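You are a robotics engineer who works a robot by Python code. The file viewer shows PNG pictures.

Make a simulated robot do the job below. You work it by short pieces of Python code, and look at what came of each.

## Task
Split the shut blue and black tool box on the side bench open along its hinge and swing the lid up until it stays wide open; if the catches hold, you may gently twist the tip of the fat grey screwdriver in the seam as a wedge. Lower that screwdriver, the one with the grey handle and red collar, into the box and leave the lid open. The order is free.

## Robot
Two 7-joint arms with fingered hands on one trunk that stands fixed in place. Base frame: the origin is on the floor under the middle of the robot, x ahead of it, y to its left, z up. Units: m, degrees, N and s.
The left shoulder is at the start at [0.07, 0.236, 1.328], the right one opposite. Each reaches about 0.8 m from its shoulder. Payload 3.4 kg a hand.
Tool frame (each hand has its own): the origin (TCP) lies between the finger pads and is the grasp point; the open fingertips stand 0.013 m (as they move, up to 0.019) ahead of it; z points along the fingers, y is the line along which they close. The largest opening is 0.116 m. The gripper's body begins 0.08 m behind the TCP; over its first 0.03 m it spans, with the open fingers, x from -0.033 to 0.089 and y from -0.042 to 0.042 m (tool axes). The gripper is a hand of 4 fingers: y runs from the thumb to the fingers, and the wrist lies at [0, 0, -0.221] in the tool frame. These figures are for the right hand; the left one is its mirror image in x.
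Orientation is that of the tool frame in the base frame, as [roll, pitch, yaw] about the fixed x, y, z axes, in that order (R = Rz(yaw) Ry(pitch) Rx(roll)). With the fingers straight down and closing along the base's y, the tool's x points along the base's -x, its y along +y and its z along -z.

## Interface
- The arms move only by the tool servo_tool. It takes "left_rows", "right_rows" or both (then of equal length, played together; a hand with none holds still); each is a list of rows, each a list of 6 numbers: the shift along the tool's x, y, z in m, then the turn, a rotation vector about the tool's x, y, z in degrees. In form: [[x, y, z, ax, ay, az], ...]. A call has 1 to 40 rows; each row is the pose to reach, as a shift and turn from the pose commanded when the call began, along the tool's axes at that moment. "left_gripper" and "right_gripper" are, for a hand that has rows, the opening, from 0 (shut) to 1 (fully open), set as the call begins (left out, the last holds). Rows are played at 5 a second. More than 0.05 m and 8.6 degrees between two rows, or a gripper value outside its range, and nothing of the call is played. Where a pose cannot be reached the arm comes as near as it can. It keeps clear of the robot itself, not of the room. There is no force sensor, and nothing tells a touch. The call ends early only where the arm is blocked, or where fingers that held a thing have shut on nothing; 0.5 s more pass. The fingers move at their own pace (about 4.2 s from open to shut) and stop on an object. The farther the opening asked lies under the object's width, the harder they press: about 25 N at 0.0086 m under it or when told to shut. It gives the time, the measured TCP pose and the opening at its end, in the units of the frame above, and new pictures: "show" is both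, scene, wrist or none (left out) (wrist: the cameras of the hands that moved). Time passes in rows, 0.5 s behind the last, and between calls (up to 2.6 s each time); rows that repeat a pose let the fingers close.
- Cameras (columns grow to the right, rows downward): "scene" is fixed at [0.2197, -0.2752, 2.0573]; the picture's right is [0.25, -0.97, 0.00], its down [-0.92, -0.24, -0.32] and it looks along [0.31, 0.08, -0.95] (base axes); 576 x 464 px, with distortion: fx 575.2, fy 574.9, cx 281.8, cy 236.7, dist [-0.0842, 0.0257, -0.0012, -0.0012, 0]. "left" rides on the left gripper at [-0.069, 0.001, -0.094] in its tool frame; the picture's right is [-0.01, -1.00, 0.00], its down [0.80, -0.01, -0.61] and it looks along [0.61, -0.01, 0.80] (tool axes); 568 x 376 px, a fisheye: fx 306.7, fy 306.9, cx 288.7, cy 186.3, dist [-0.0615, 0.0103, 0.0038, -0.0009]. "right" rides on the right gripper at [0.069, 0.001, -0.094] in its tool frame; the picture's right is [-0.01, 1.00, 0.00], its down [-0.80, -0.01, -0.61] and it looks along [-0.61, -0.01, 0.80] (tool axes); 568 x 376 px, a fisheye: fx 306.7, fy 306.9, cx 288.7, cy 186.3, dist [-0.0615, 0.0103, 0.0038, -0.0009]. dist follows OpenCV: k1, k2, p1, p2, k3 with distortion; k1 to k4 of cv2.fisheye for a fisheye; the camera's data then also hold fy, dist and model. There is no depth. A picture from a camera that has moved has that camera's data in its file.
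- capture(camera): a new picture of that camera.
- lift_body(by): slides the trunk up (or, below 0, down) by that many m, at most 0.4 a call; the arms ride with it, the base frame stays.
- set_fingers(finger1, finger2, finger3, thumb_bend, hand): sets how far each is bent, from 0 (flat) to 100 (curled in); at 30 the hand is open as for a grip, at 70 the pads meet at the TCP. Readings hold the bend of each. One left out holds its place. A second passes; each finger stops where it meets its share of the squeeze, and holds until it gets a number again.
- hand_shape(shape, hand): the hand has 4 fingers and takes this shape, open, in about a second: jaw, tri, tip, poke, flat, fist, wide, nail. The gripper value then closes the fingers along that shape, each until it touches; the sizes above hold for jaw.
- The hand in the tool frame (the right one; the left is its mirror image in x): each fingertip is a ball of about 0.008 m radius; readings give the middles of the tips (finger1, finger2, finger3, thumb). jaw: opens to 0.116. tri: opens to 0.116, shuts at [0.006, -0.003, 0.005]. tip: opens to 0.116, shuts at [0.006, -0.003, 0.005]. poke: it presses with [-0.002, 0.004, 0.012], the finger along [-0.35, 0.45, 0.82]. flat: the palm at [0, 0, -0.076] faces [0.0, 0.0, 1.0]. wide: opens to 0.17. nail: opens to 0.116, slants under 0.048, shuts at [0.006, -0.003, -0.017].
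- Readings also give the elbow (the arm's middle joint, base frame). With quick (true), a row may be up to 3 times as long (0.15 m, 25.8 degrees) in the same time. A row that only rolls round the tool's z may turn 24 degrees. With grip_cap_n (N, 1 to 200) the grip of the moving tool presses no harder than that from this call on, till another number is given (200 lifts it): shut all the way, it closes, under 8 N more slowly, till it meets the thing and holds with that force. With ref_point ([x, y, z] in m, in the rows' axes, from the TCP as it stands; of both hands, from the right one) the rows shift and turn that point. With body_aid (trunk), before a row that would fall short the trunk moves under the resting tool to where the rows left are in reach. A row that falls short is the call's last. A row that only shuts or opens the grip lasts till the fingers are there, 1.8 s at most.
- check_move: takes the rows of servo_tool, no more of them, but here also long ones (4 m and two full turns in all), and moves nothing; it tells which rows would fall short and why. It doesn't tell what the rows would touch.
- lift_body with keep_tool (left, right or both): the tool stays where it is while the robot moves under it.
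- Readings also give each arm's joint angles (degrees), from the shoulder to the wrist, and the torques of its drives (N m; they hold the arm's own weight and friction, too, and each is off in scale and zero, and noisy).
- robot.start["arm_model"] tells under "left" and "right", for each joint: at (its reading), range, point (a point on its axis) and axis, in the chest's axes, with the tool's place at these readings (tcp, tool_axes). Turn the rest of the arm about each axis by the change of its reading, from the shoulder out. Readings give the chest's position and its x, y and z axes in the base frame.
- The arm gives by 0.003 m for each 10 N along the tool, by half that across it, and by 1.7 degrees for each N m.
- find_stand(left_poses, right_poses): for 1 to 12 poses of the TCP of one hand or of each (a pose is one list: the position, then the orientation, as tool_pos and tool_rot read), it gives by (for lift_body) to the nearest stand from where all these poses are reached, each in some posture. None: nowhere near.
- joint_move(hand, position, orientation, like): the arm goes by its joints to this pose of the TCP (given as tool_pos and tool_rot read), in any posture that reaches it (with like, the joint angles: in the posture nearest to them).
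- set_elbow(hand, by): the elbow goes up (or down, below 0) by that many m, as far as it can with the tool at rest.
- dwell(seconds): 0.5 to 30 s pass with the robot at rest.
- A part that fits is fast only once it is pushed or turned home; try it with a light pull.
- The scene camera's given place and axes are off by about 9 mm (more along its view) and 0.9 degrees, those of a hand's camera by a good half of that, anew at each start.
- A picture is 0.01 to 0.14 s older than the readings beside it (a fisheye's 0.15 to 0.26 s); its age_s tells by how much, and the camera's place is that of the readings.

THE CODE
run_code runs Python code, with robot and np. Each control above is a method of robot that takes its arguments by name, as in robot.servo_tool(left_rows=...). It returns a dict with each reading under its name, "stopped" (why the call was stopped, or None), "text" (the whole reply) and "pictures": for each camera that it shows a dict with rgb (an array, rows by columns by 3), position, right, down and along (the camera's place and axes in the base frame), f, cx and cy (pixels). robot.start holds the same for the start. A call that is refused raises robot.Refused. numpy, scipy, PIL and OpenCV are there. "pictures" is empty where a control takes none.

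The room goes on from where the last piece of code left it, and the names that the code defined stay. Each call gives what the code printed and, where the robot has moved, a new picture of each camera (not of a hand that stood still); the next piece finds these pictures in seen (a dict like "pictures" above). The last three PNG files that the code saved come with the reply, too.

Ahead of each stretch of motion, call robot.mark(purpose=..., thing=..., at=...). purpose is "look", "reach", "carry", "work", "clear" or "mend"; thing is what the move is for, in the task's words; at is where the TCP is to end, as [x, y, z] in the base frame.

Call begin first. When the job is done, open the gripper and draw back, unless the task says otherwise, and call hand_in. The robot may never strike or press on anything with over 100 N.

Request:
begin()

```text
The code runs in /workdir/runs/start0.
time: 0.0
left_tool_pos: [0.3483, 0.0029, 1.3623]
left_tool_rot: [179.9, -0.1, 180.0]
left_finger_gap: 0.1156
left_shape: jaw
left_bend: [30.0, 30.0, 30.0, 30.0]
left_fingertips: [[-0.0188, 0.0658, 0.0054], [0.0189, 0.0661, 0.0044], [0.019, -0.066, 0.0048], [-0.019, -0.0662, 0.0051]]
left_joint angles: [121.2, 15.9, -76.7, 92.1, -57.5, 108.4, -4.7]
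left_joint torques: [7.35, 0.9, 3.86, -1.95, -0.17, -0.15, -0.04]
left_elbow: [0.2994, 0.2827, 1.4746]
right_tool_pos: [0.3636, -0.3944, 1.3299]
right_tool_rot: [179.8, -0.1, 180.0]
right_finger_gap: 0.116
right_shape: jaw
right_bend: [30.0, 30.0, 30.0, 30.0]
right_fingertips: [[0.0196, 0.0661, 0.0048], [-0.019, 0.0656, 0.0053], [-0.0184, -0.0664, 0.0052], [0.0188, -0.0657, 0.0049]]
right_joint angles: [10.7, 126.6, 7.1, 104.4, -50.1, 97.2, 105.8]
right_joint torques: [4.95, 7.98, 4.43, -3.17, -0.02, 0.02, 0.01]
right_elbow: [0.0638, -0.4546, 1.4966]
trunk travel left (down, up): [-0.834, 0.106]
chest position: [0.0025, -0.0016, 1.3283]
chest axes: [[1.0, -0.0004, -0.002], [0.0004, 1.0, 0.0013], [0.002, -0.0013, 1.0]]
at 0 s; pictures: scene, right, left
```

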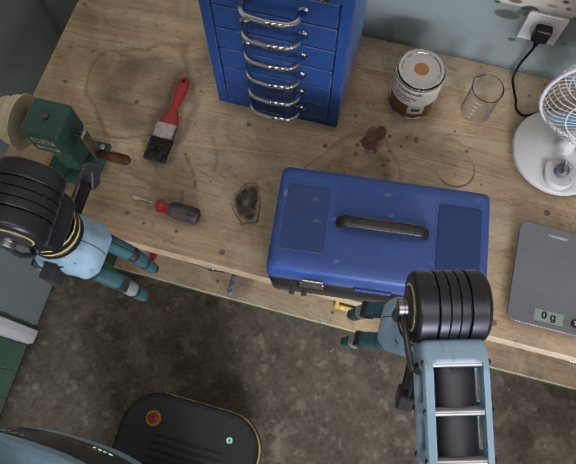

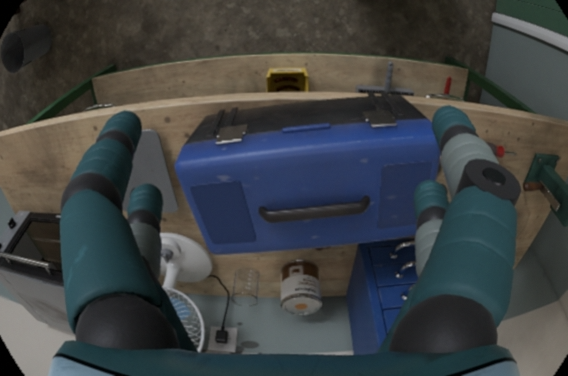

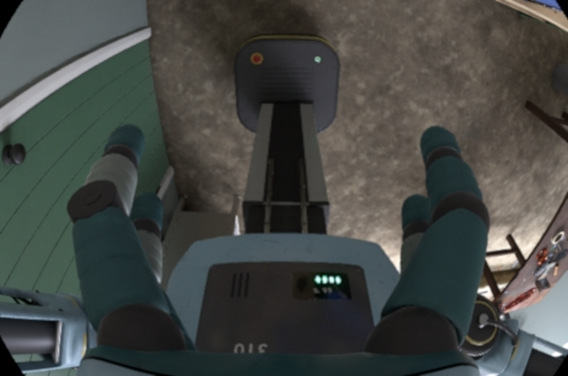

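```python
import cv2, numpy as np
from PIL import Image
print(robot.start.keys())
print(robot.start['arm_model'])
P=robot.start['pictures']
for k,v in P.items():
    print(k,{a:b for a,b in v.items() if a!='rgb'})
def save(img,name,box=None,s=3):
    im=Image.fromarray(img)
    if box: im=im.crop(box)
    im=im.resize((int(im.width*s),int(im.height*s)),Image.BICUBIC)
    im.save(name)
save(P['scene']['rgb'],'a.png',None,2.5)
save(P['right']['rgb'],'b.png',(150,50,470,290),4.5)
save(P['scene']['rgb'],'c.png',(250,150,510,350),5)
```

```text
dict_keys(['stopped', 'text', 'time', 'left_tool_pos', 'left_tool_rot', 'left_finger_gap', 'left_shape', 'left_bend', 'left_fingertips', 'left_joint angles', 'left_joint torques', 'left_elbow', 'right_tool_pos', 'right_tool_rot', 'right_finger_gap', 'right_shape', 'right_bend', 'right_fingertips', 'right_joint angles', 'right_joint torques', 'right_elbow', 'trunk travel left (down, up)', 'chest position', 'chest axes', 'pictures', 'arm_model'])
{'left': {'at': [121.19, 15.89, -76.7, 92.08, -57.53, 108.37, -4.72], 'range': [[-66.0, 170.0], [-23.0, 147.0], [-147.0, 147.0], [2.0, 144.0], [-164.0, 164.0], [-115.0, 115.0], [-172.0, 172.0]], 'point': [[0.0673, 0.1709, 0.0], [0.0673, 0.2378, -0.0001], [0.1347, 0.2603, 0.0409], [0.2952, 0.286, 0.1462], [0.3264, 0.2011, 0.1917], [0.3425, 0.0061, 0.2573], [0.3427, 0.006, 0.2023]], 'axis': [[0.0, -1.0, 0.0013], [-0.5197, 0.0011, 0.8544], [-0.8217, -0.2744, -0.4995], [0.5595, -0.2224, -0.7984], [-0.0781, 0.9449, -0.3179], [0.9965, 0.0833, 0.0027], [-0.0029, 0.0026, 1.0]], 'slides': [False, False, False, False, False, False, False], 'tcp': [0.3432, 0.0055, 0.0359], 'tool_axes': [[-1.0, -0.001, -0.0029], [-0.001, 1.0, -0.0026], [0.0029, -0.0026, -1.0]]}, 'right': {'at': [10.67, 126.59, 7.06, 104.35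, -50.06, 97.21, 105.77], 'range': [[-66.0, 170.0], [-23.0, 147.0], [-147.0, 147.0], [2.0, 144.0], [-164.0, 164.0], [-115.0, 115.0], [-172.0, 172.0]], 'point': [[0.0673, -0.1675, 0.0004], [0.0673, -0.2344, 0.0005], [0.0582, -0.3002, 0.0487], [0.0642, -0.4517, 0.1691], [0.1606, -0.4472, 0.1998], [0.3575, -0.3914, 0.2263], [0.3577, -0.3915, 0.1713]], 'axis': [[0.0, -1.0, 0.0013], [-0.9823, -0.0002, -0.1872], [-0.1116, -0.8022, 0.5866], [-0.2699, 0.5925, 0.759], [0.9542, 0.2702, 0.1284], [-0.2722, 0.9623, -0.0022], [0.0035, -0.0013, -1.0]], 'slides': [False, False, False, False, False, False, False], 'tcp': [0.3583, -0.3917, 0.0049], 'tool_axes': [[-1.0, -0.0005, -0.0035], [-0.0005, 1.0, -0.0013], [0.0035, -0.0013, -1.0]]}}
scene {'position': array([ 0.2197, -0.2752,  2.0573]), 'right': array([ 0.2494, -0.9684,  0.    ]), 'down': array([-0.9159, -0.2358, -0.3249]), 'along': array([ 0.3146,  0.081 , -0.9458]), 'f': 575.2, 'cx': 281.8, 'cy': 236.7, 'fy': 574.9, 'dist': array([-0.0842,  0.0257, -0.0012, -0.0012,  0.    ]), 'model': 'radial', 'age_s': 0.098}
right {'position': array([ 0.295 , -0.3951,  1.4251]), 'right': array([0.0092, 1.    , 0.0015]), 'down': array([ 0.7954, -0.0082,  0.606 ]), 'along': array([ 0.606 , -0.0044, -0.7954]), 'f': 306.7, 'cx': 288.7, 'cy': 186.3, 'fy': 306.9, 'dist': array([-0.0615,  0.0103,  0.0038, -0.0009]), 'model': 'fisheye', 'age_s': 0.22}
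left {'position': array([0.4175, 0.0035, 1.457 ]), 'right': array([ 9.e-03, -1.e+00,  8.e-04]), 'down': array([-0.7945, -0.0067,  0.6073]), 'along': array([-0.6073, -0.006 , -0.7944]), 'f': 306.7, 'cx': 288.7, 'cy': 186.3, 'fy': 306.9, 'dist': array([-0.0615,  0.0103,  0.0038, -0.0009]), 'model': 'fisheye', 'age_s': 0.174}
at 0 s; pictures: a.png, b.png, c.png
```

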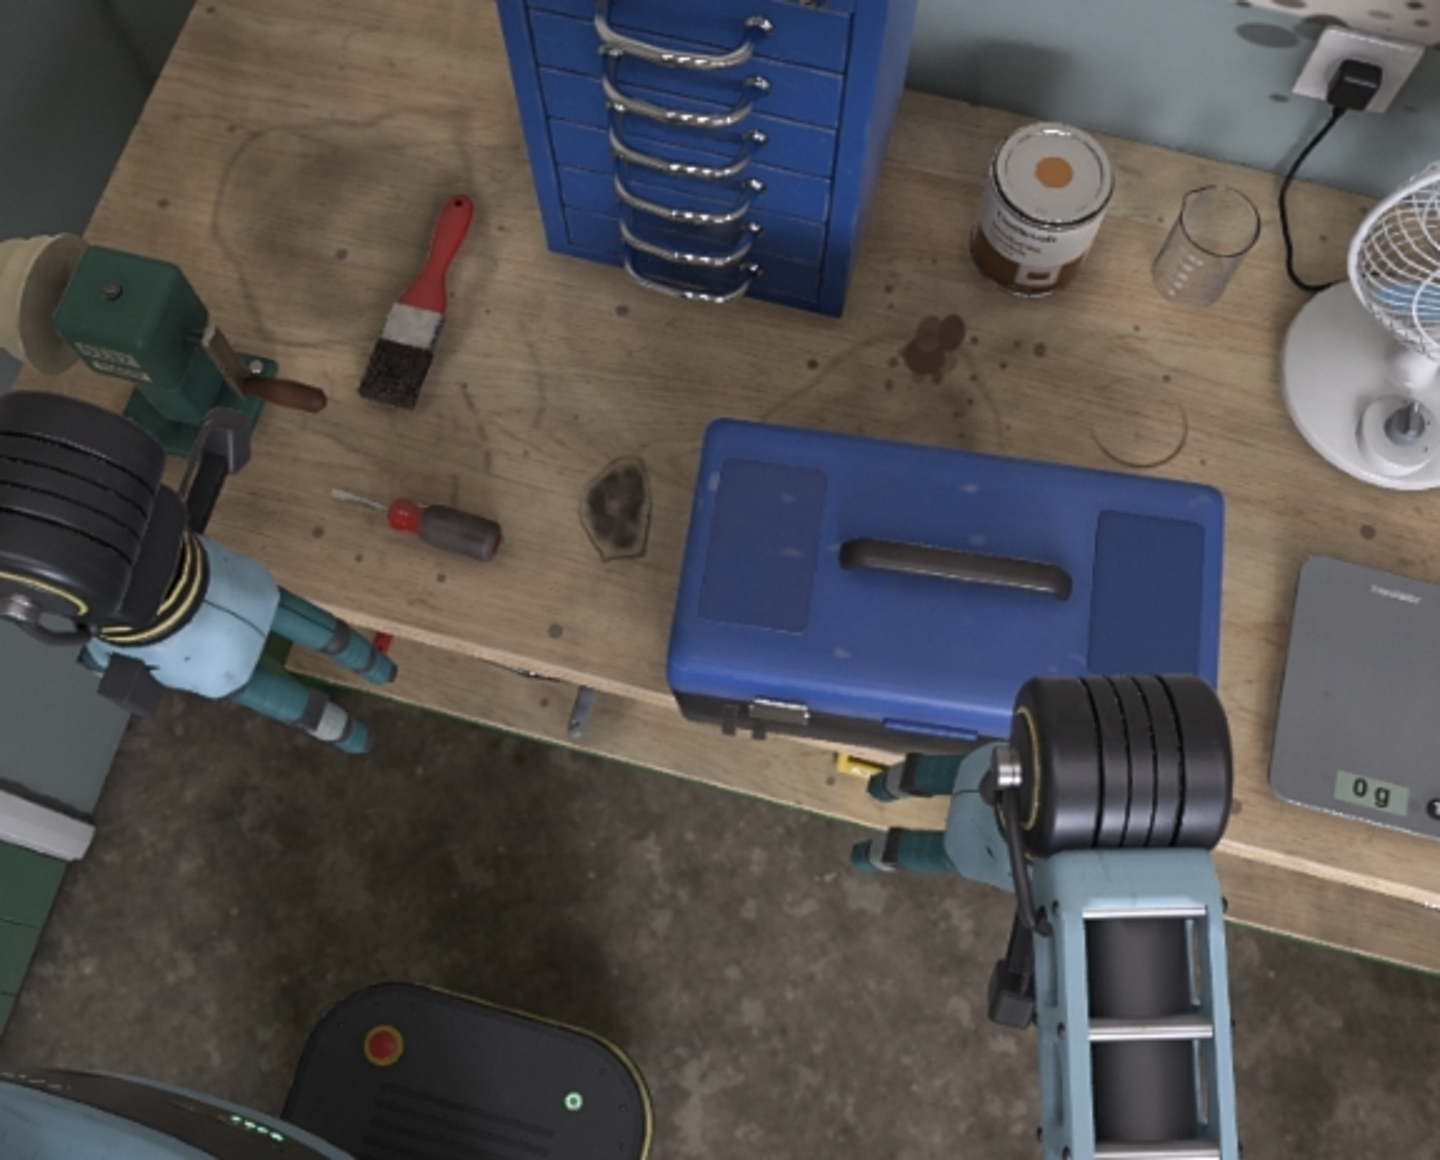

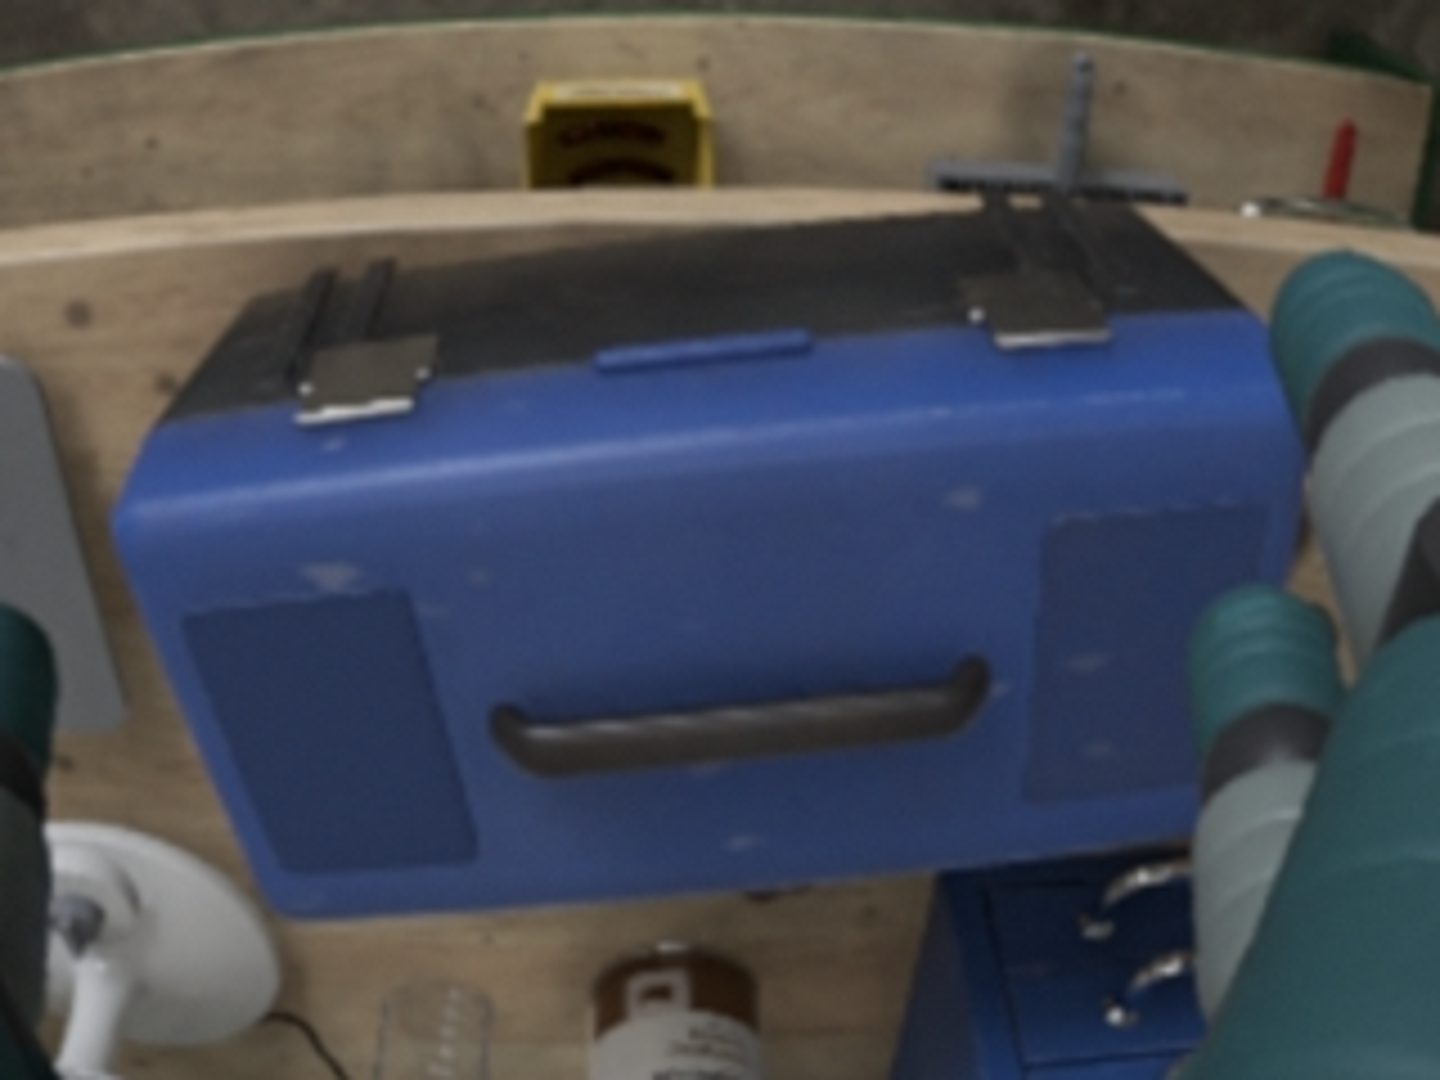

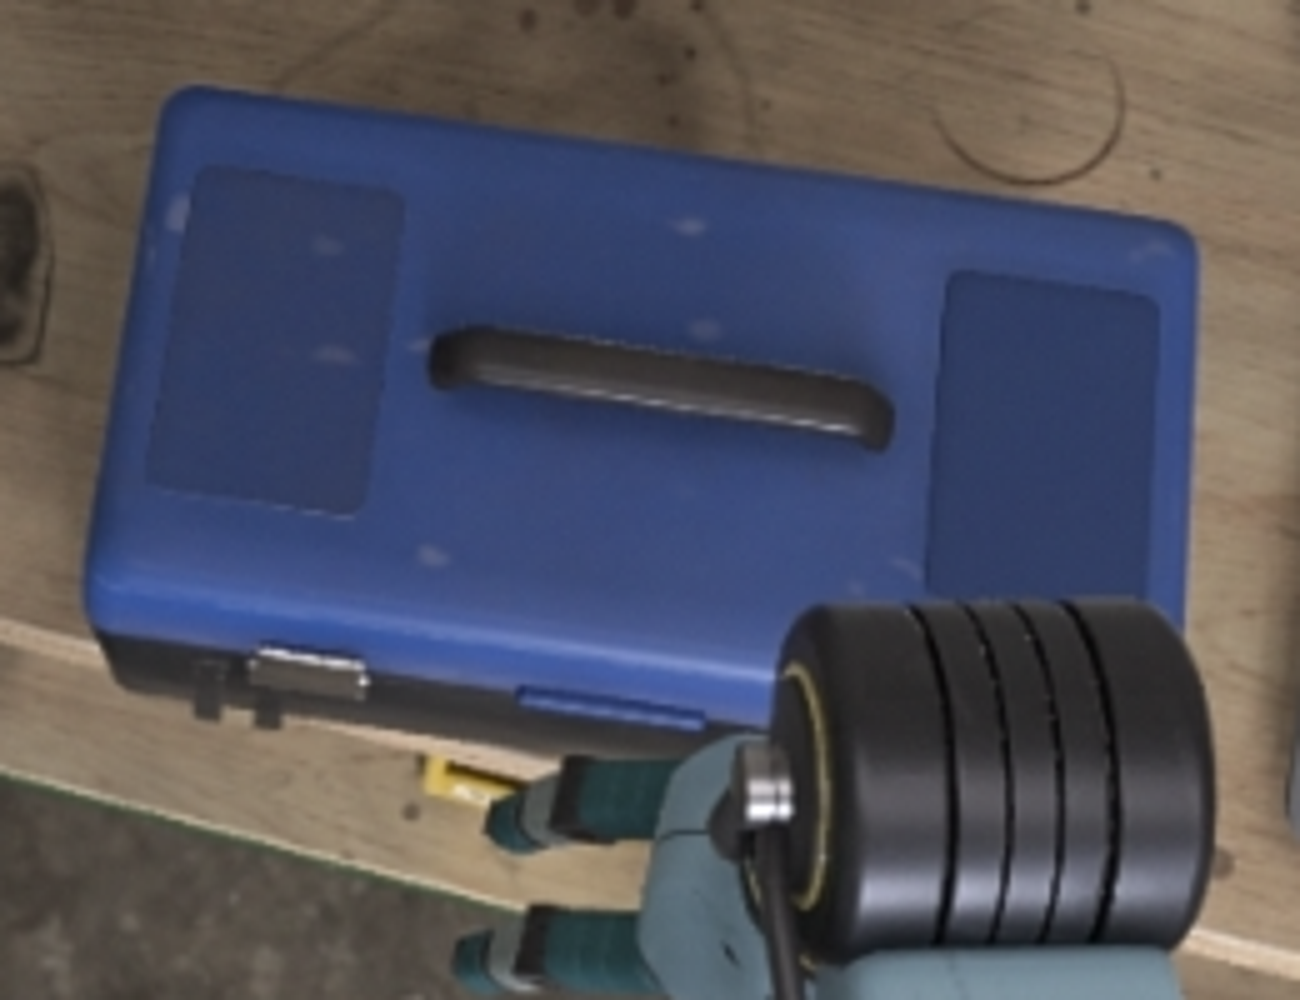

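```python
from scipy.spatial.transform import Rotation as Rot
np.set_printoptions(precision=4,suppress=True,linewidth=150)
def ray(c,u,v):
    K=np.array([[c['f'],0,c['cx']],[0,c.get('fy',c['f']),c['cy']],[0,0,1]])
    pt=np.array([[[u,v]]],float)
    if c.get('model')=='fisheye':
        n=cv2.fisheye.undistortPoints(pt,K,np.array(c['dist'],float))[0,0]
    else:
        n=cv2.undistortPoints(pt,K,np.array(c['dist'],float))[0,0]
    d=n[0]*np.array(c['right'])+n[1]*np.array(c['down'])+np.array(c['along'])
    return np.array(c['position']),d/np.linalg.norm(d)
def proj(c,p):
    p=np.atleast_2d(p)-np.array(c['position'])
    q=np.stack([p@c['right'],p@c['down'],p@c['along']],1)
    K=np.array([[c['f'],0,c['cx']],[0,c.get('fy',c['f']),c['cy']],[0,0,1]])
    if c.get('model')=='fisheye':
        r=np.hypot(q[:,0],q[:,1]);th=np.arctan2(r,q[:,2]);k=c['dist']
        td=th*(1+k[0]*th**2+k[1]*th**4+k[2]*th**6+k[3]*th**8)
        s=td/np.maximum(r,1e-9)
        return np.stack([K[0,0]*q[:,0]*s+K[0,2],K[1,1]*q[:,1]*s+K[1,2]],1)
    return cv2.projectPoints(q.reshape(-1,1,3),np.zeros(3),np.zeros(3),K,np.array(c['dist'],float))[0][:,0]
def tri(obs):
    A=np.zeros((3,3));b=np.zeros(3);rs=[]
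    for c,u,v in obs:
        o,d=ray(c,u,v);M=np.eye(3)-np.outer(d,d);A+=M;b+=M@o;rs.append((o,M))
    p=np.linalg.solve(A,b)
    return p,[round(float(np.linalg.norm(M@(p-o))),4) for o,M in rs]
def onz(c,u,v,z):
    o,d=ray(c,u,v);return o+d*(z-o[2])/d[2]
S0=P['scene'];R0=P['right']
def cc(x,y,box,s): return (box[0]+(x+0.5)/s-0.5, box[1]+(y+0.5)/s-0.5)
sb=lambda x,y:(S0,*cc(x,y,(250,150),5))
sa=lambda x,y:(S0,*cc(x,y,(0,0),2.5))
rb=lambda x,y:(R0,*cc(x,y,(150,50),4.5))
pairs={'spot1':(sb(432,555),rb(963,497)),'spot2':(sb(334,353),rb(1085,662)),'spot3':(sb(327,245),rb(1098,750)),'spot4':(sb(690,227),rb(740,842)),
'lipL':(sb(519,697),rb(810,340)),'lipR':(sb(704,722),rb(597,361)),
'catchLtopL':(sb(260,652),rb(1108,338)),'catchLtopR':(sb(363,664),rb(998,343)),'catchLpinR':(sb(364,680),rb(976,315)),
'panelL fr':(sb(360,517),rb(1045,520)),'panelR back L':(sb(951,268),rb(475,860)),'panelR back R':(sb(1160,295),rb(285,872)),
'ribL1 bottom':(sb(207,718),rb(1056,195)),'ribL2 bottom':(sb(267,727),rb(994,197)),
'knot':(sa(1237,806),rb(79,313)),'knot2':(sa(1367,532),rb(65,764)),
'boxbottom L':(sb(122,688),rb(1135,205))}
for k,v in pairs.items(): print(k,*tri(v))
save(R0['rgb'],'b.png',None,2.5)
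save(S0['rgb'],'c.png',(120,170,220,240),12)
```

```text
spot1 [ 0.5266 -0.2931  1.0658] [0.0043, 0.0043]
spot2 [ 0.5909 -0.2408  1.071 ] [0.0048, 0.0048]
spot3 [ 0.6306 -0.2281  1.074 ] [0.0051, 0.0051]
spot4 [ 0.6762 -0.3583  1.0688] [0.0036, 0.0036]
lipL [ 0.497  -0.338   1.0146] [0.004, 0.004]
lipR [ 0.51   -0.4089  1.001 ] [0.0029, 0.0029]
catchLtopL [ 0.4826 -0.2417  1.0384] [0.0044, 0.0044]
catchLtopR [ 0.4885 -0.2787  1.0338] [0.0049, 0.0049]
catchLpinR [ 0.4888 -0.2808  1.0114] [0.0046, 0.0046]
panelL fr [ 0.533  -0.265   1.0691] [0.0041, 0.0041]
panelR back L [ 0.6872 -0.4584  1.0659] [0.002, 0.002]
panelR back R [ 0.6977 -0.5372  1.0644] [0.0024, 0.0024]
ribL1 bottom [ 0.4813 -0.2233  0.9102] [0.0067, 0.0067]
ribL2 bottom [ 0.4862 -0.2476  0.9021] [0.0062, 0.0062]
knot [ 0.5481 -0.6618  0.8477] [0.0001, 0.0001]
knot2 [ 0.8154 -0.7309  0.88  ] [0.0033, 0.0033]
boxbottom L [ 0.4848 -0.1863  0.9076] [0.0073, 0.0073]
at 0 s; pictures: b.png, c.png
```

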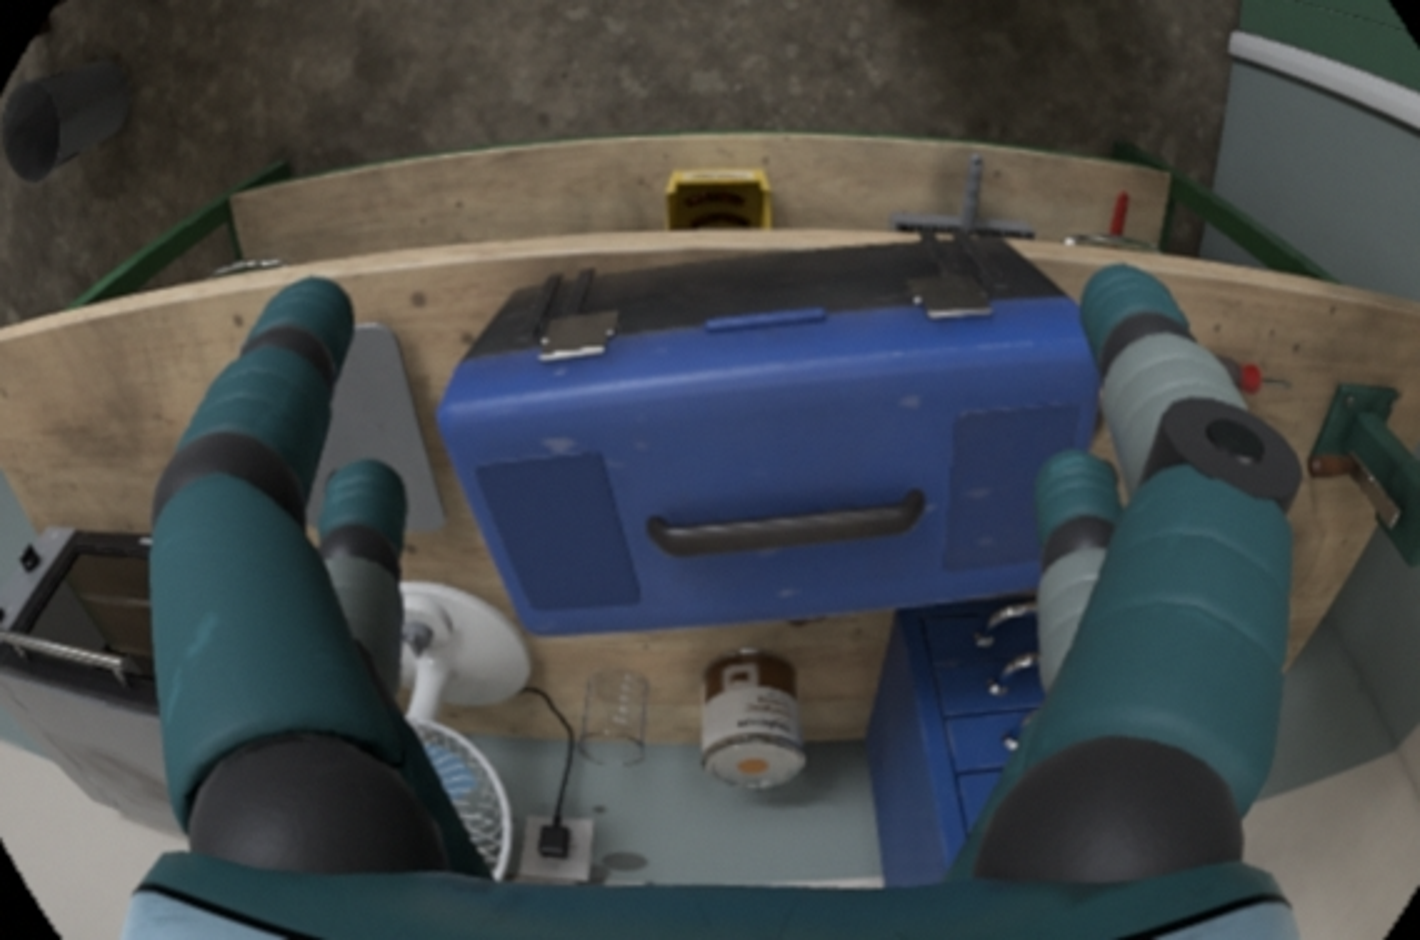

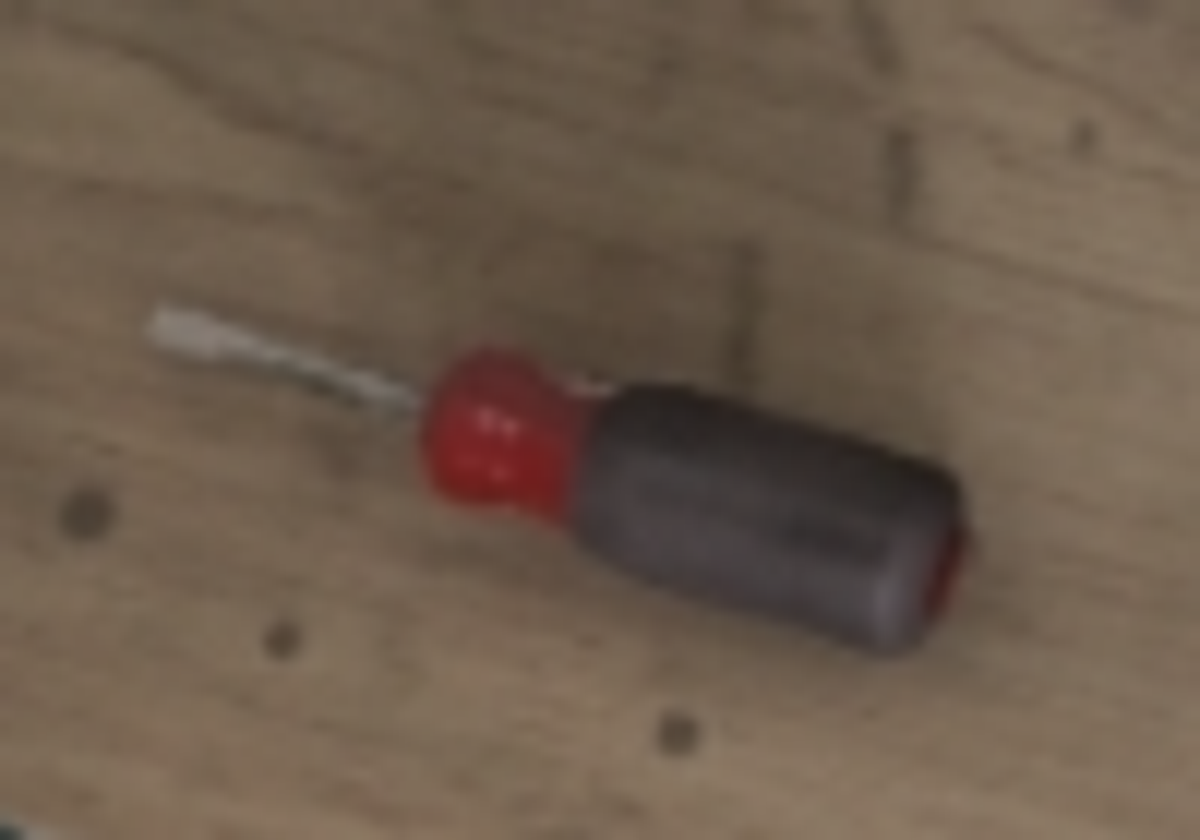

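```python
from scipy.spatial.transform import Slerp
def RR(rpy): return Rot.from_euler('xyz',rpy,degrees=True)
def rpy(R): return R.as_euler('xyz',degrees=True)
def axes(z,y):
    z=np.array(z,float);z/=np.linalg.norm(z);y=np.array(y,float);y-=z*(y@z);y/=np.linalg.norm(y)
    return Rot.from_matrix(np.stack([np.cross(y,z),y,z],1))
last=robot.start
cmd={h:(np.array(last[h+'_tool_pos']),RR(last[h+'_tool_rot'])) for h in('left','right')}
def meas(h,r=None):
    r=r or last
    return np.array(r[h+'_tool_pos']),RR(r[h+'_tool_rot'])
def seg(a,b,n=None,v=0.03,w=6,ease=True):
    d=np.linalg.norm(b[0]-a[0]);ang=np.degrees((a[1].inv()*b[1]).magnitude())
    if n is None: n=int(max(1,np.ceil(max(d/v,ang/w))))
    sl=Slerp([0,1],Rot.concatenate([a[1],b[1]]))
    t=np.arange(1,n+1)/n
    if ease and n>3: t=0.5*t+0.5*(0.5-0.5*np.cos(np.pi*t))
    return [(a[0]+(b[0]-a[0])*s,sl(min(1,s))) for s in t]
def rows(h,poses,base=None):
    p0,R0_=base or cmd[h]
    return [[float(x) for x in np.r_[R0_.inv().apply(p-p0),(R0_.inv()*R).as_rotvec(degrees=True)]] for p,R in poses]
def show(r,hs=('left','right')):
    print('t',r['time'],'stopped',r['stopped'],'chest',r.get('chest position'))
    for h in hs:
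        print(h,r[h+'_tool_pos'],r[h+'_tool_rot'],'gap',r[h+'_finger_gap'],'bend',r[h+'_bend'],'\n   q',r[h+'_joint angles'],'tau',r[h+'_joint torques'],'elbow',r[h+'_elbow'],'\n   err',np.array(r[h+'_tool_pos'])-cmd[h][0],(RR(r[h+'_tool_rot'])*cmd[h][1].inv()).as_rotvec(degrees=True))
def play(left=None,right=None,**kw):
    global last
    a={}
    if left and right:
        n=max(len(left),len(right));left=left+[left[-1]]*(n-len(left));right=right+[right[-1]]*(n-len(right))
    if left:a['left_rows']=rows('left',left)
    if right:a['right_rows']=rows('right',right)
    r=robot.servo_tool(**a,**kw);last=r
    for h,ps in(('left',left),('right',right)):
        if ps: cmd[h]=ps[-1]
    show(r,[h for h,ps in(('left',left),('right',right)) if ps])
    if r['stopped']:
        print(r['text'])
        for h,ps in(('left',left),('right',right)):
            if ps: cmd[h]=meas(h)
    return r
AM=robot.start['arm_model']
def fk(h,q,chest=None):
    m=AM[h];R=np.eye(3);t=np.zeros(3);pts=[];ax=[]
    for i in range(7):
        a=np.array(m['axis'][i]);a=a/np.linalg.norm(a);p=np.array(m['point'][i])
        pts.append(R@p+t);ax.append(R@a)
        Ri=Rot.from_rotvec(a*np.radians(q[i]-m['at'][i])).as_matrix()
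        t=t+R@(p-Ri@p);R=R@Ri
    C=np.array(last['chest axes']).T;c=np.array(chest if chest is not None else last['chest position'])
    return C@(R@np.array(m['tcp'])+t)+c,Rot.from_matrix(C@R@np.array(m['tool_axes']).T),np.array(pts)@C.T+c,np.array(ax)@C.T
for h in cmd:
    p,R,pts,ax=fk(h,last[h+'_joint angles']);print(p,rpy(R))
yaw=np.radians(7);bx=np.array([np.cos(yaw),np.sin(yaw),0]);by=np.array([-np.sin(yaw),np.cos(yaw),0]);Z=np.array([0,0,1.])
for pit in (0,20,35):
  for sgn in(1,-1):
    a=np.radians(pit);R=axes(bx*np.cos(a)-Z*np.sin(a),sgn*Z)
    tgt=(np.array([0.42,-0.39,1.03]),R)
    r=robot.check_move(right_rows=rows('right',seg(cmd['right'],tgt)))
    print(pit,sgn,r['text'])
for z in(0.90,0.915):
    print([onz(S0,*cc(x,y,(120,170),12),z) for x,y in[(150,325),(425,415),(590,460),(955,575)]])
```

```text
[0.3456 0.0039 1.3635] [-179.959     0.0351 -179.9625]
[ 0.3607 -0.3933  1.3322] [-179.9369    0.1389 -179.9697]
0 1 right hand would fall short: row 20 (row 20: the arm would meet the robot's body; short by 0.006 m and 2.0 degrees; another posture of the arm reaches the last pose; with body_aid the robot looks for a place from which the rows are in reach)
right fingertips at the last pose, as now bent (base frame): [[0.422, -0.371, 1.097], [0.426, -0.408, 1.097], [0.427, -0.409, 0.965], [0.422, -0.371, 0.965]]
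0 -1 right hand would fall short: row 9, 10, 11, 12, 13, 14, 15, 16, 17, 18, 19, 20, 21 (row 9: joint 4 at its end (1 is at the shoulder); short by 0.016 m and 7.0 degrees; another posture of the arm reaches the last pose; with body_aid the robot looks for a place from which the rows are in reach)
right fingertips at the last pose, as now bent (base frame): [[0.427, -0.409, 0.965], [0.422, -0.371, 0.965], [0.422, -0.371, 1.097], [0.426, -0.408, 1.097]]
20 1 every row is in reach
right fingertips at the last pose, as now bent (base frame): [[0.444, -0.368, 1.091], [0.448, -0.406, 1.091], [0.404, -0.412, 0.967], [0.399, -0.374, 0.967]]
20 -1 right hand would fall short: row 10, 11, 12, 13, 14, 15, 16, 17, 18, 19, 20 (row 10: joint 4 at its end (1 is at the shoulder); short by 0.015 m and 6.0 degrees; another posture of the arm reaches the last pose; with body_aid the robot looks for a place from which the rows are in reach)
right fingertips at the last pose, as now bent (base frame): [[0.404, -0.412, 0.967], [0.399, -0.374, 0.967], [0.444, -0.368, 1.091], [0.448, -0.406, 1.091]]
35 1 every row is in reach
right fingertips at the last pose, as now bent (base frame): [[0.458, -0.366, 1.082], [0.463, -0.404, 1.082], [0.388, -0.413, 0.974], [0.384, -0.376, 0.974]]
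35 -1 every row is in reach
right fingertips at the last pose, as now bent (base frame): [[0.388, -0.413, 0.974], [0.384, -0.376, 0.974], [0.458, -0.366, 1.082], [0.463, -0.404, 1.082]]
[array([0.6127, 0.1647, 0.9   ]), array([0.6084, 0.11  , 0.9   ]), array([0.6075, 0.0781, 0.9   ]), array([0.6027, 0.0074, 0.9   ])]
[array([0.6076, 0.159 , 0.915 ]), array([0.6033, 0.105 , 0.915 ]), array([0.6025, 0.0735, 0.915 ]), array([0.5977, 0.0037, 0.915 ])]
at 0 s; pictures: scene
```

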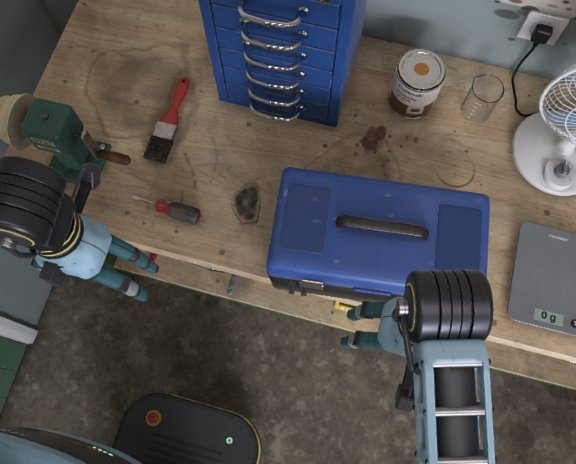

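```python
F0=np.array([0.508,-0.372,1.01]);H0=F0+0.205*bx
def arc(sgn,dz=0):
    ps=[]
    a=np.radians(25);ps.append((np.array([0.41,-0.39,1.17+dz]),axes(bx*np.cos(np.radians(45))-Z*np.sin(np.radians(45)),sgn*Z+0.7*by)))
    a=np.radians(5);ps.append((np.array([0.44,-0.38,1.06+dz]),axes(bx*np.cos(a)-Z*np.sin(a),sgn*Z)))
    for th in range(0,111,10):
        t=np.radians(th);a=np.radians(5+th*0.42)
        R=axes(bx*np.cos(a)-Z*np.sin(a),sgn*Z)
        tip=H0+0.195*(-bx*np.cos(t)+Z*np.sin(t))+Z*dz
        ps.append((tip-R.apply([0,-sgn*0.06,0.005]),R))
    return ps
for sgn in(1,-1):
    print(sgn,robot.check_move(right_rows=rows('right',arc(sgn)))['text'])
from scipy.optimize import least_squares
def ik(h,p,R,q0=None,cz=None,tries=12,seed=0):
    m=AM[h];lo,hi=np.array(m['range']).T;rng=np.random.default_rng(seed);out=[]
    ch=np.array(last['chest position']);
    if cz is not None: ch[2]=cz
    def f(q):
        pp,RR_,_,_=fk(h,q,ch);return np.r_[(pp-p),0.2*(RR_*R.inv()).as_rotvec()]
    for i in range(tries):
        s=np.clip(q0,lo+2.1,hi-2.1) if (q0 is not None and i==0) else rng.uniform(lo+3,hi-3)
        r=least_squares(f,s,bounds=(lo+2,hi-2),max_nfev=60)
        out.append((np.linalg.norm(r.fun),r.x))
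        if q0 is not None and out[-1][0]<1e-3:break
    out.sort(key=lambda a:a[0]);return out
q=np.array(AM['right']['at'])
for q4 in(2,10,20,30,40,60,144):
    q[3]=q4;_,_,pts,_=fk('right',q);print(q4,np.linalg.norm(pts[5]-pts[1]))
```

```text
1 right hand would fall short: row 13, 14 (row 13: the arm is stretched; short by 0.004 m and 0.0 degrees; no clear posture reaches the last pose from here; with body_aid the robot looks for a place from which the rows are in reach)
right fingertips at the last pose, as now bent (base frame): [[0.871, -0.307, 1.274], [0.876, -0.345, 1.274], [0.774, -0.358, 1.191], [0.77, -0.32, 1.191]]
-1 right hand would fall short: row 13, 14 (row 13: the arm is stretched; short by 0.004 m and 0.0 degrees; no clear posture reaches the last pose from here; with body_aid the robot looks for a place from which the rows are in reach)
right fingertips at the last pose, as now bent (base frame): [[0.774, -0.358, 1.191], [0.77, -0.32, 1.191], [0.871, -0.307, 1.274], [0.876, -0.345, 1.274]]
2 0.5779739014069004
10 0.5798628748473049
20 0.5782621268885096
30 0.5722722275036343
40 0.5619391319755849
60 0.5285934619440085
144 0.2345154039940185
at 0 s; pictures: scene
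```

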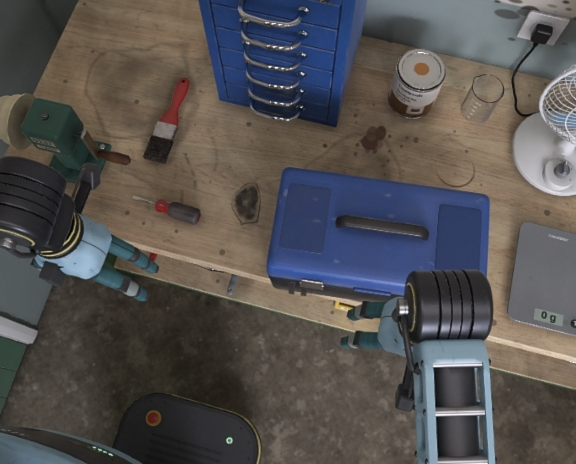

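```python
Rl=axes(bx,-Z)
W2=(np.array([0.43,-0.385,1.015]),Rl)
sl=Slerp([0,1],Rot.concatenate([cmd['right'][1],Rl]))
W1=(np.array([0.42,-0.39,1.13]),sl(0.45))
print(rpy(W1[1]),W1[1].as_matrix())
path1=seg(cmd['right'],W1,v=0.025,w=5.5);path2=seg(W1,W2,w=5.5)
c=robot.check_move(right_rows=rows('right',path1+path2));print(c['text'])
if 'every row' in c['text']:
    robot.mark(purpose='reach',thing='lid of the tool box',at=[0.5,-0.372,1.01])
    r=play(right=path1)
    R1=robot.capture(camera='right')['pictures']['right']
    save(R1['rgb'],'a.png',None,2.5)
```

```text
[-140.4535   20.8916 -137.1584] [[-0.685  -0.3579  0.6346]
 [-0.6353  0.7198 -0.2799]
 [-0.3566 -0.5948 -0.7204]]
right hand would fall short: row 10, 11, 12, 13, 14, 15, 16, 17, 18, 19, 20, 21, 22, 23, 24 (row 10: joint 4 at its end (1 is at the shoulder); short by 0.006 m and 2.0 degrees; another posture of the arm reaches the last pose; with body_aid the robot looks for a place from which the rows are in reach)
right fingertips at the last pose, as now bent (base frame): [[0.437, -0.404, 0.95], [0.432, -0.366, 0.95], [0.432, -0.366, 1.082], [0.436, -0.403, 1.082]]
at 0 s; pictures: scene
```

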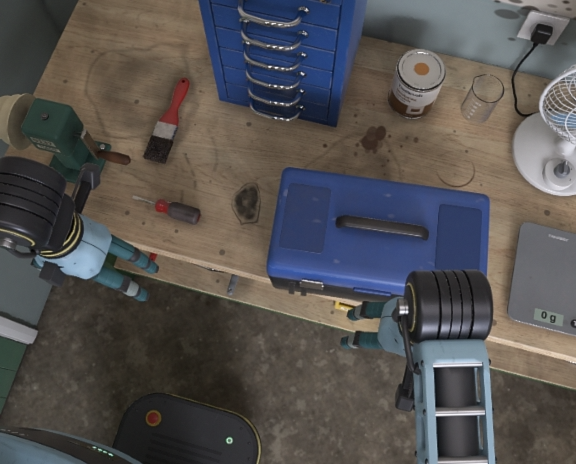

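```python
a=np.radians(45)
W1=(np.array([0.42,-0.39,1.10]),axes(bx*np.cos(a)-Z*np.sin(a),by-0.45*Z))
path1=seg(cmd['right'],W1,v=0.025,w=5.5);path2=seg(W1,W2,w=5.5)
c=robot.check_move(right_rows=rows('right',path1+path2));print(c['text'])
if 'every row' in c['text']:
    robot.mark(purpose='reach',thing='lid of the tool box',at=[0.5,-0.372,1.01])
    r=play(right=path1)
    R1=robot.capture(camera='right')['pictures']['right']
    save(R1['rgb'],'a.png',None,2.5)
```

```text
every row is in reach
right fingertips at the last pose, as now bent (base frame): [[0.437, -0.404, 0.95], [0.432, -0.366, 0.95], [0.432, -0.366, 1.082], [0.436, -0.403, 1.082]]
t 3.5 stopped None chest [0.0021, -0.0017, 1.3283]
right [0.4187, -0.39, 1.101] [-163.0, 42.2, -148.7] gap 0.116 bend [30.0, 30.0, 30.0, 30.0] 
   q [43.7, 116.7, -69.3, 137.0, -129.2, 21.4, 119.4] tau [2.92, 7.04, 4.37, 0.29, -0.25, -0.3, 0.05] elbow [0.008, -0.4912, 1.4076] 
   err [-0.0013  0.      0.001 ] [-0.1676  0.0882 -0.0164]
at 3 s; pictures: scene, right, a.png
```

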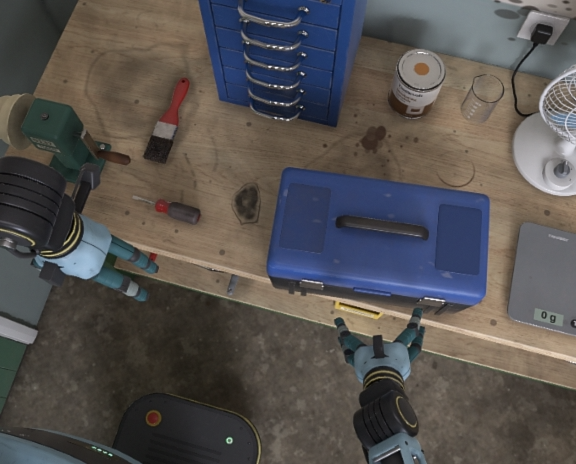

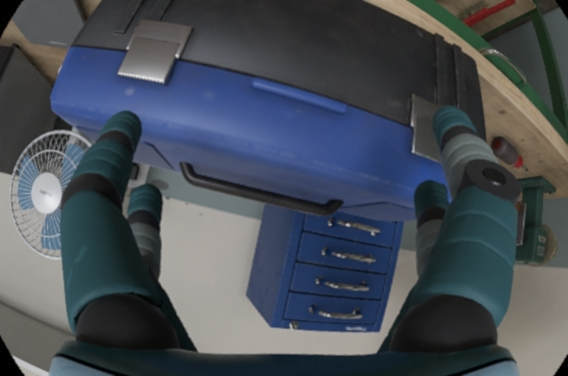

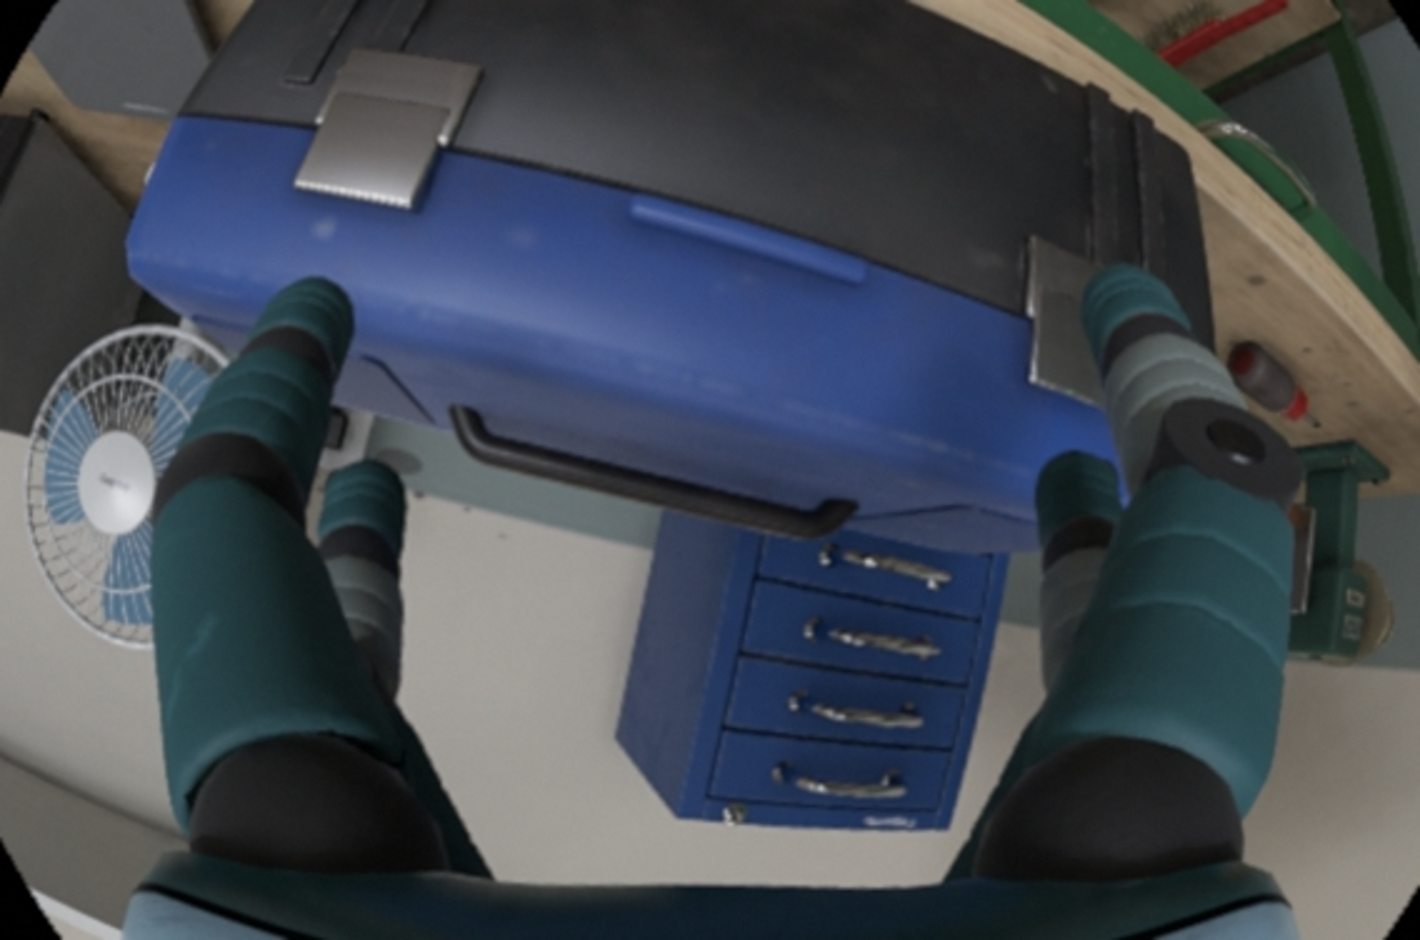

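```python
def avg(cam,n=6):
    ims=[robot.capture(camera=cam)['pictures'][cam] for i in range(n)]
    c=dict(ims[-1]);c['rgb']=np.mean([i['rgb'].astype(float) for i in ims],0).round().astype(np.uint8);return c
def gam(img,g=0.7): return (255*(img/255.)**g).astype(np.uint8)
R1=avg('right');S1=avg('scene')
print({a:b for a,b in R1.items() if a!='rgb'})
save(gam(R1['rgb']),'a.png',(40,0,240,130),7)
save(gam(R1['rgb']),'b.png',(230,20,530,220),5)
save(gam(S1['rgb']),'c.png',(250,150,510,350),5)
print(robot.capture(camera='scene')['text'][:300])
```

```text
{'position': array([ 0.3095, -0.4255,  1.1204]), 'right': array([-0.3258,  0.9218, -0.2103]), 'down': array([0.0792, 0.2482, 0.9655]), 'along': array([ 0.9422,  0.2978, -0.1539]), 'f': 306.7, 'cx': 288.7, 'cy': 186.3, 'fy': 306.9, 'dist': array([-0.0615,  0.0103,  0.0038, -0.0009]), 'model': 'fisheye', 'age_s': 0.206}
taken
at 3 s; pictures: a.png, b.png, c.png
```

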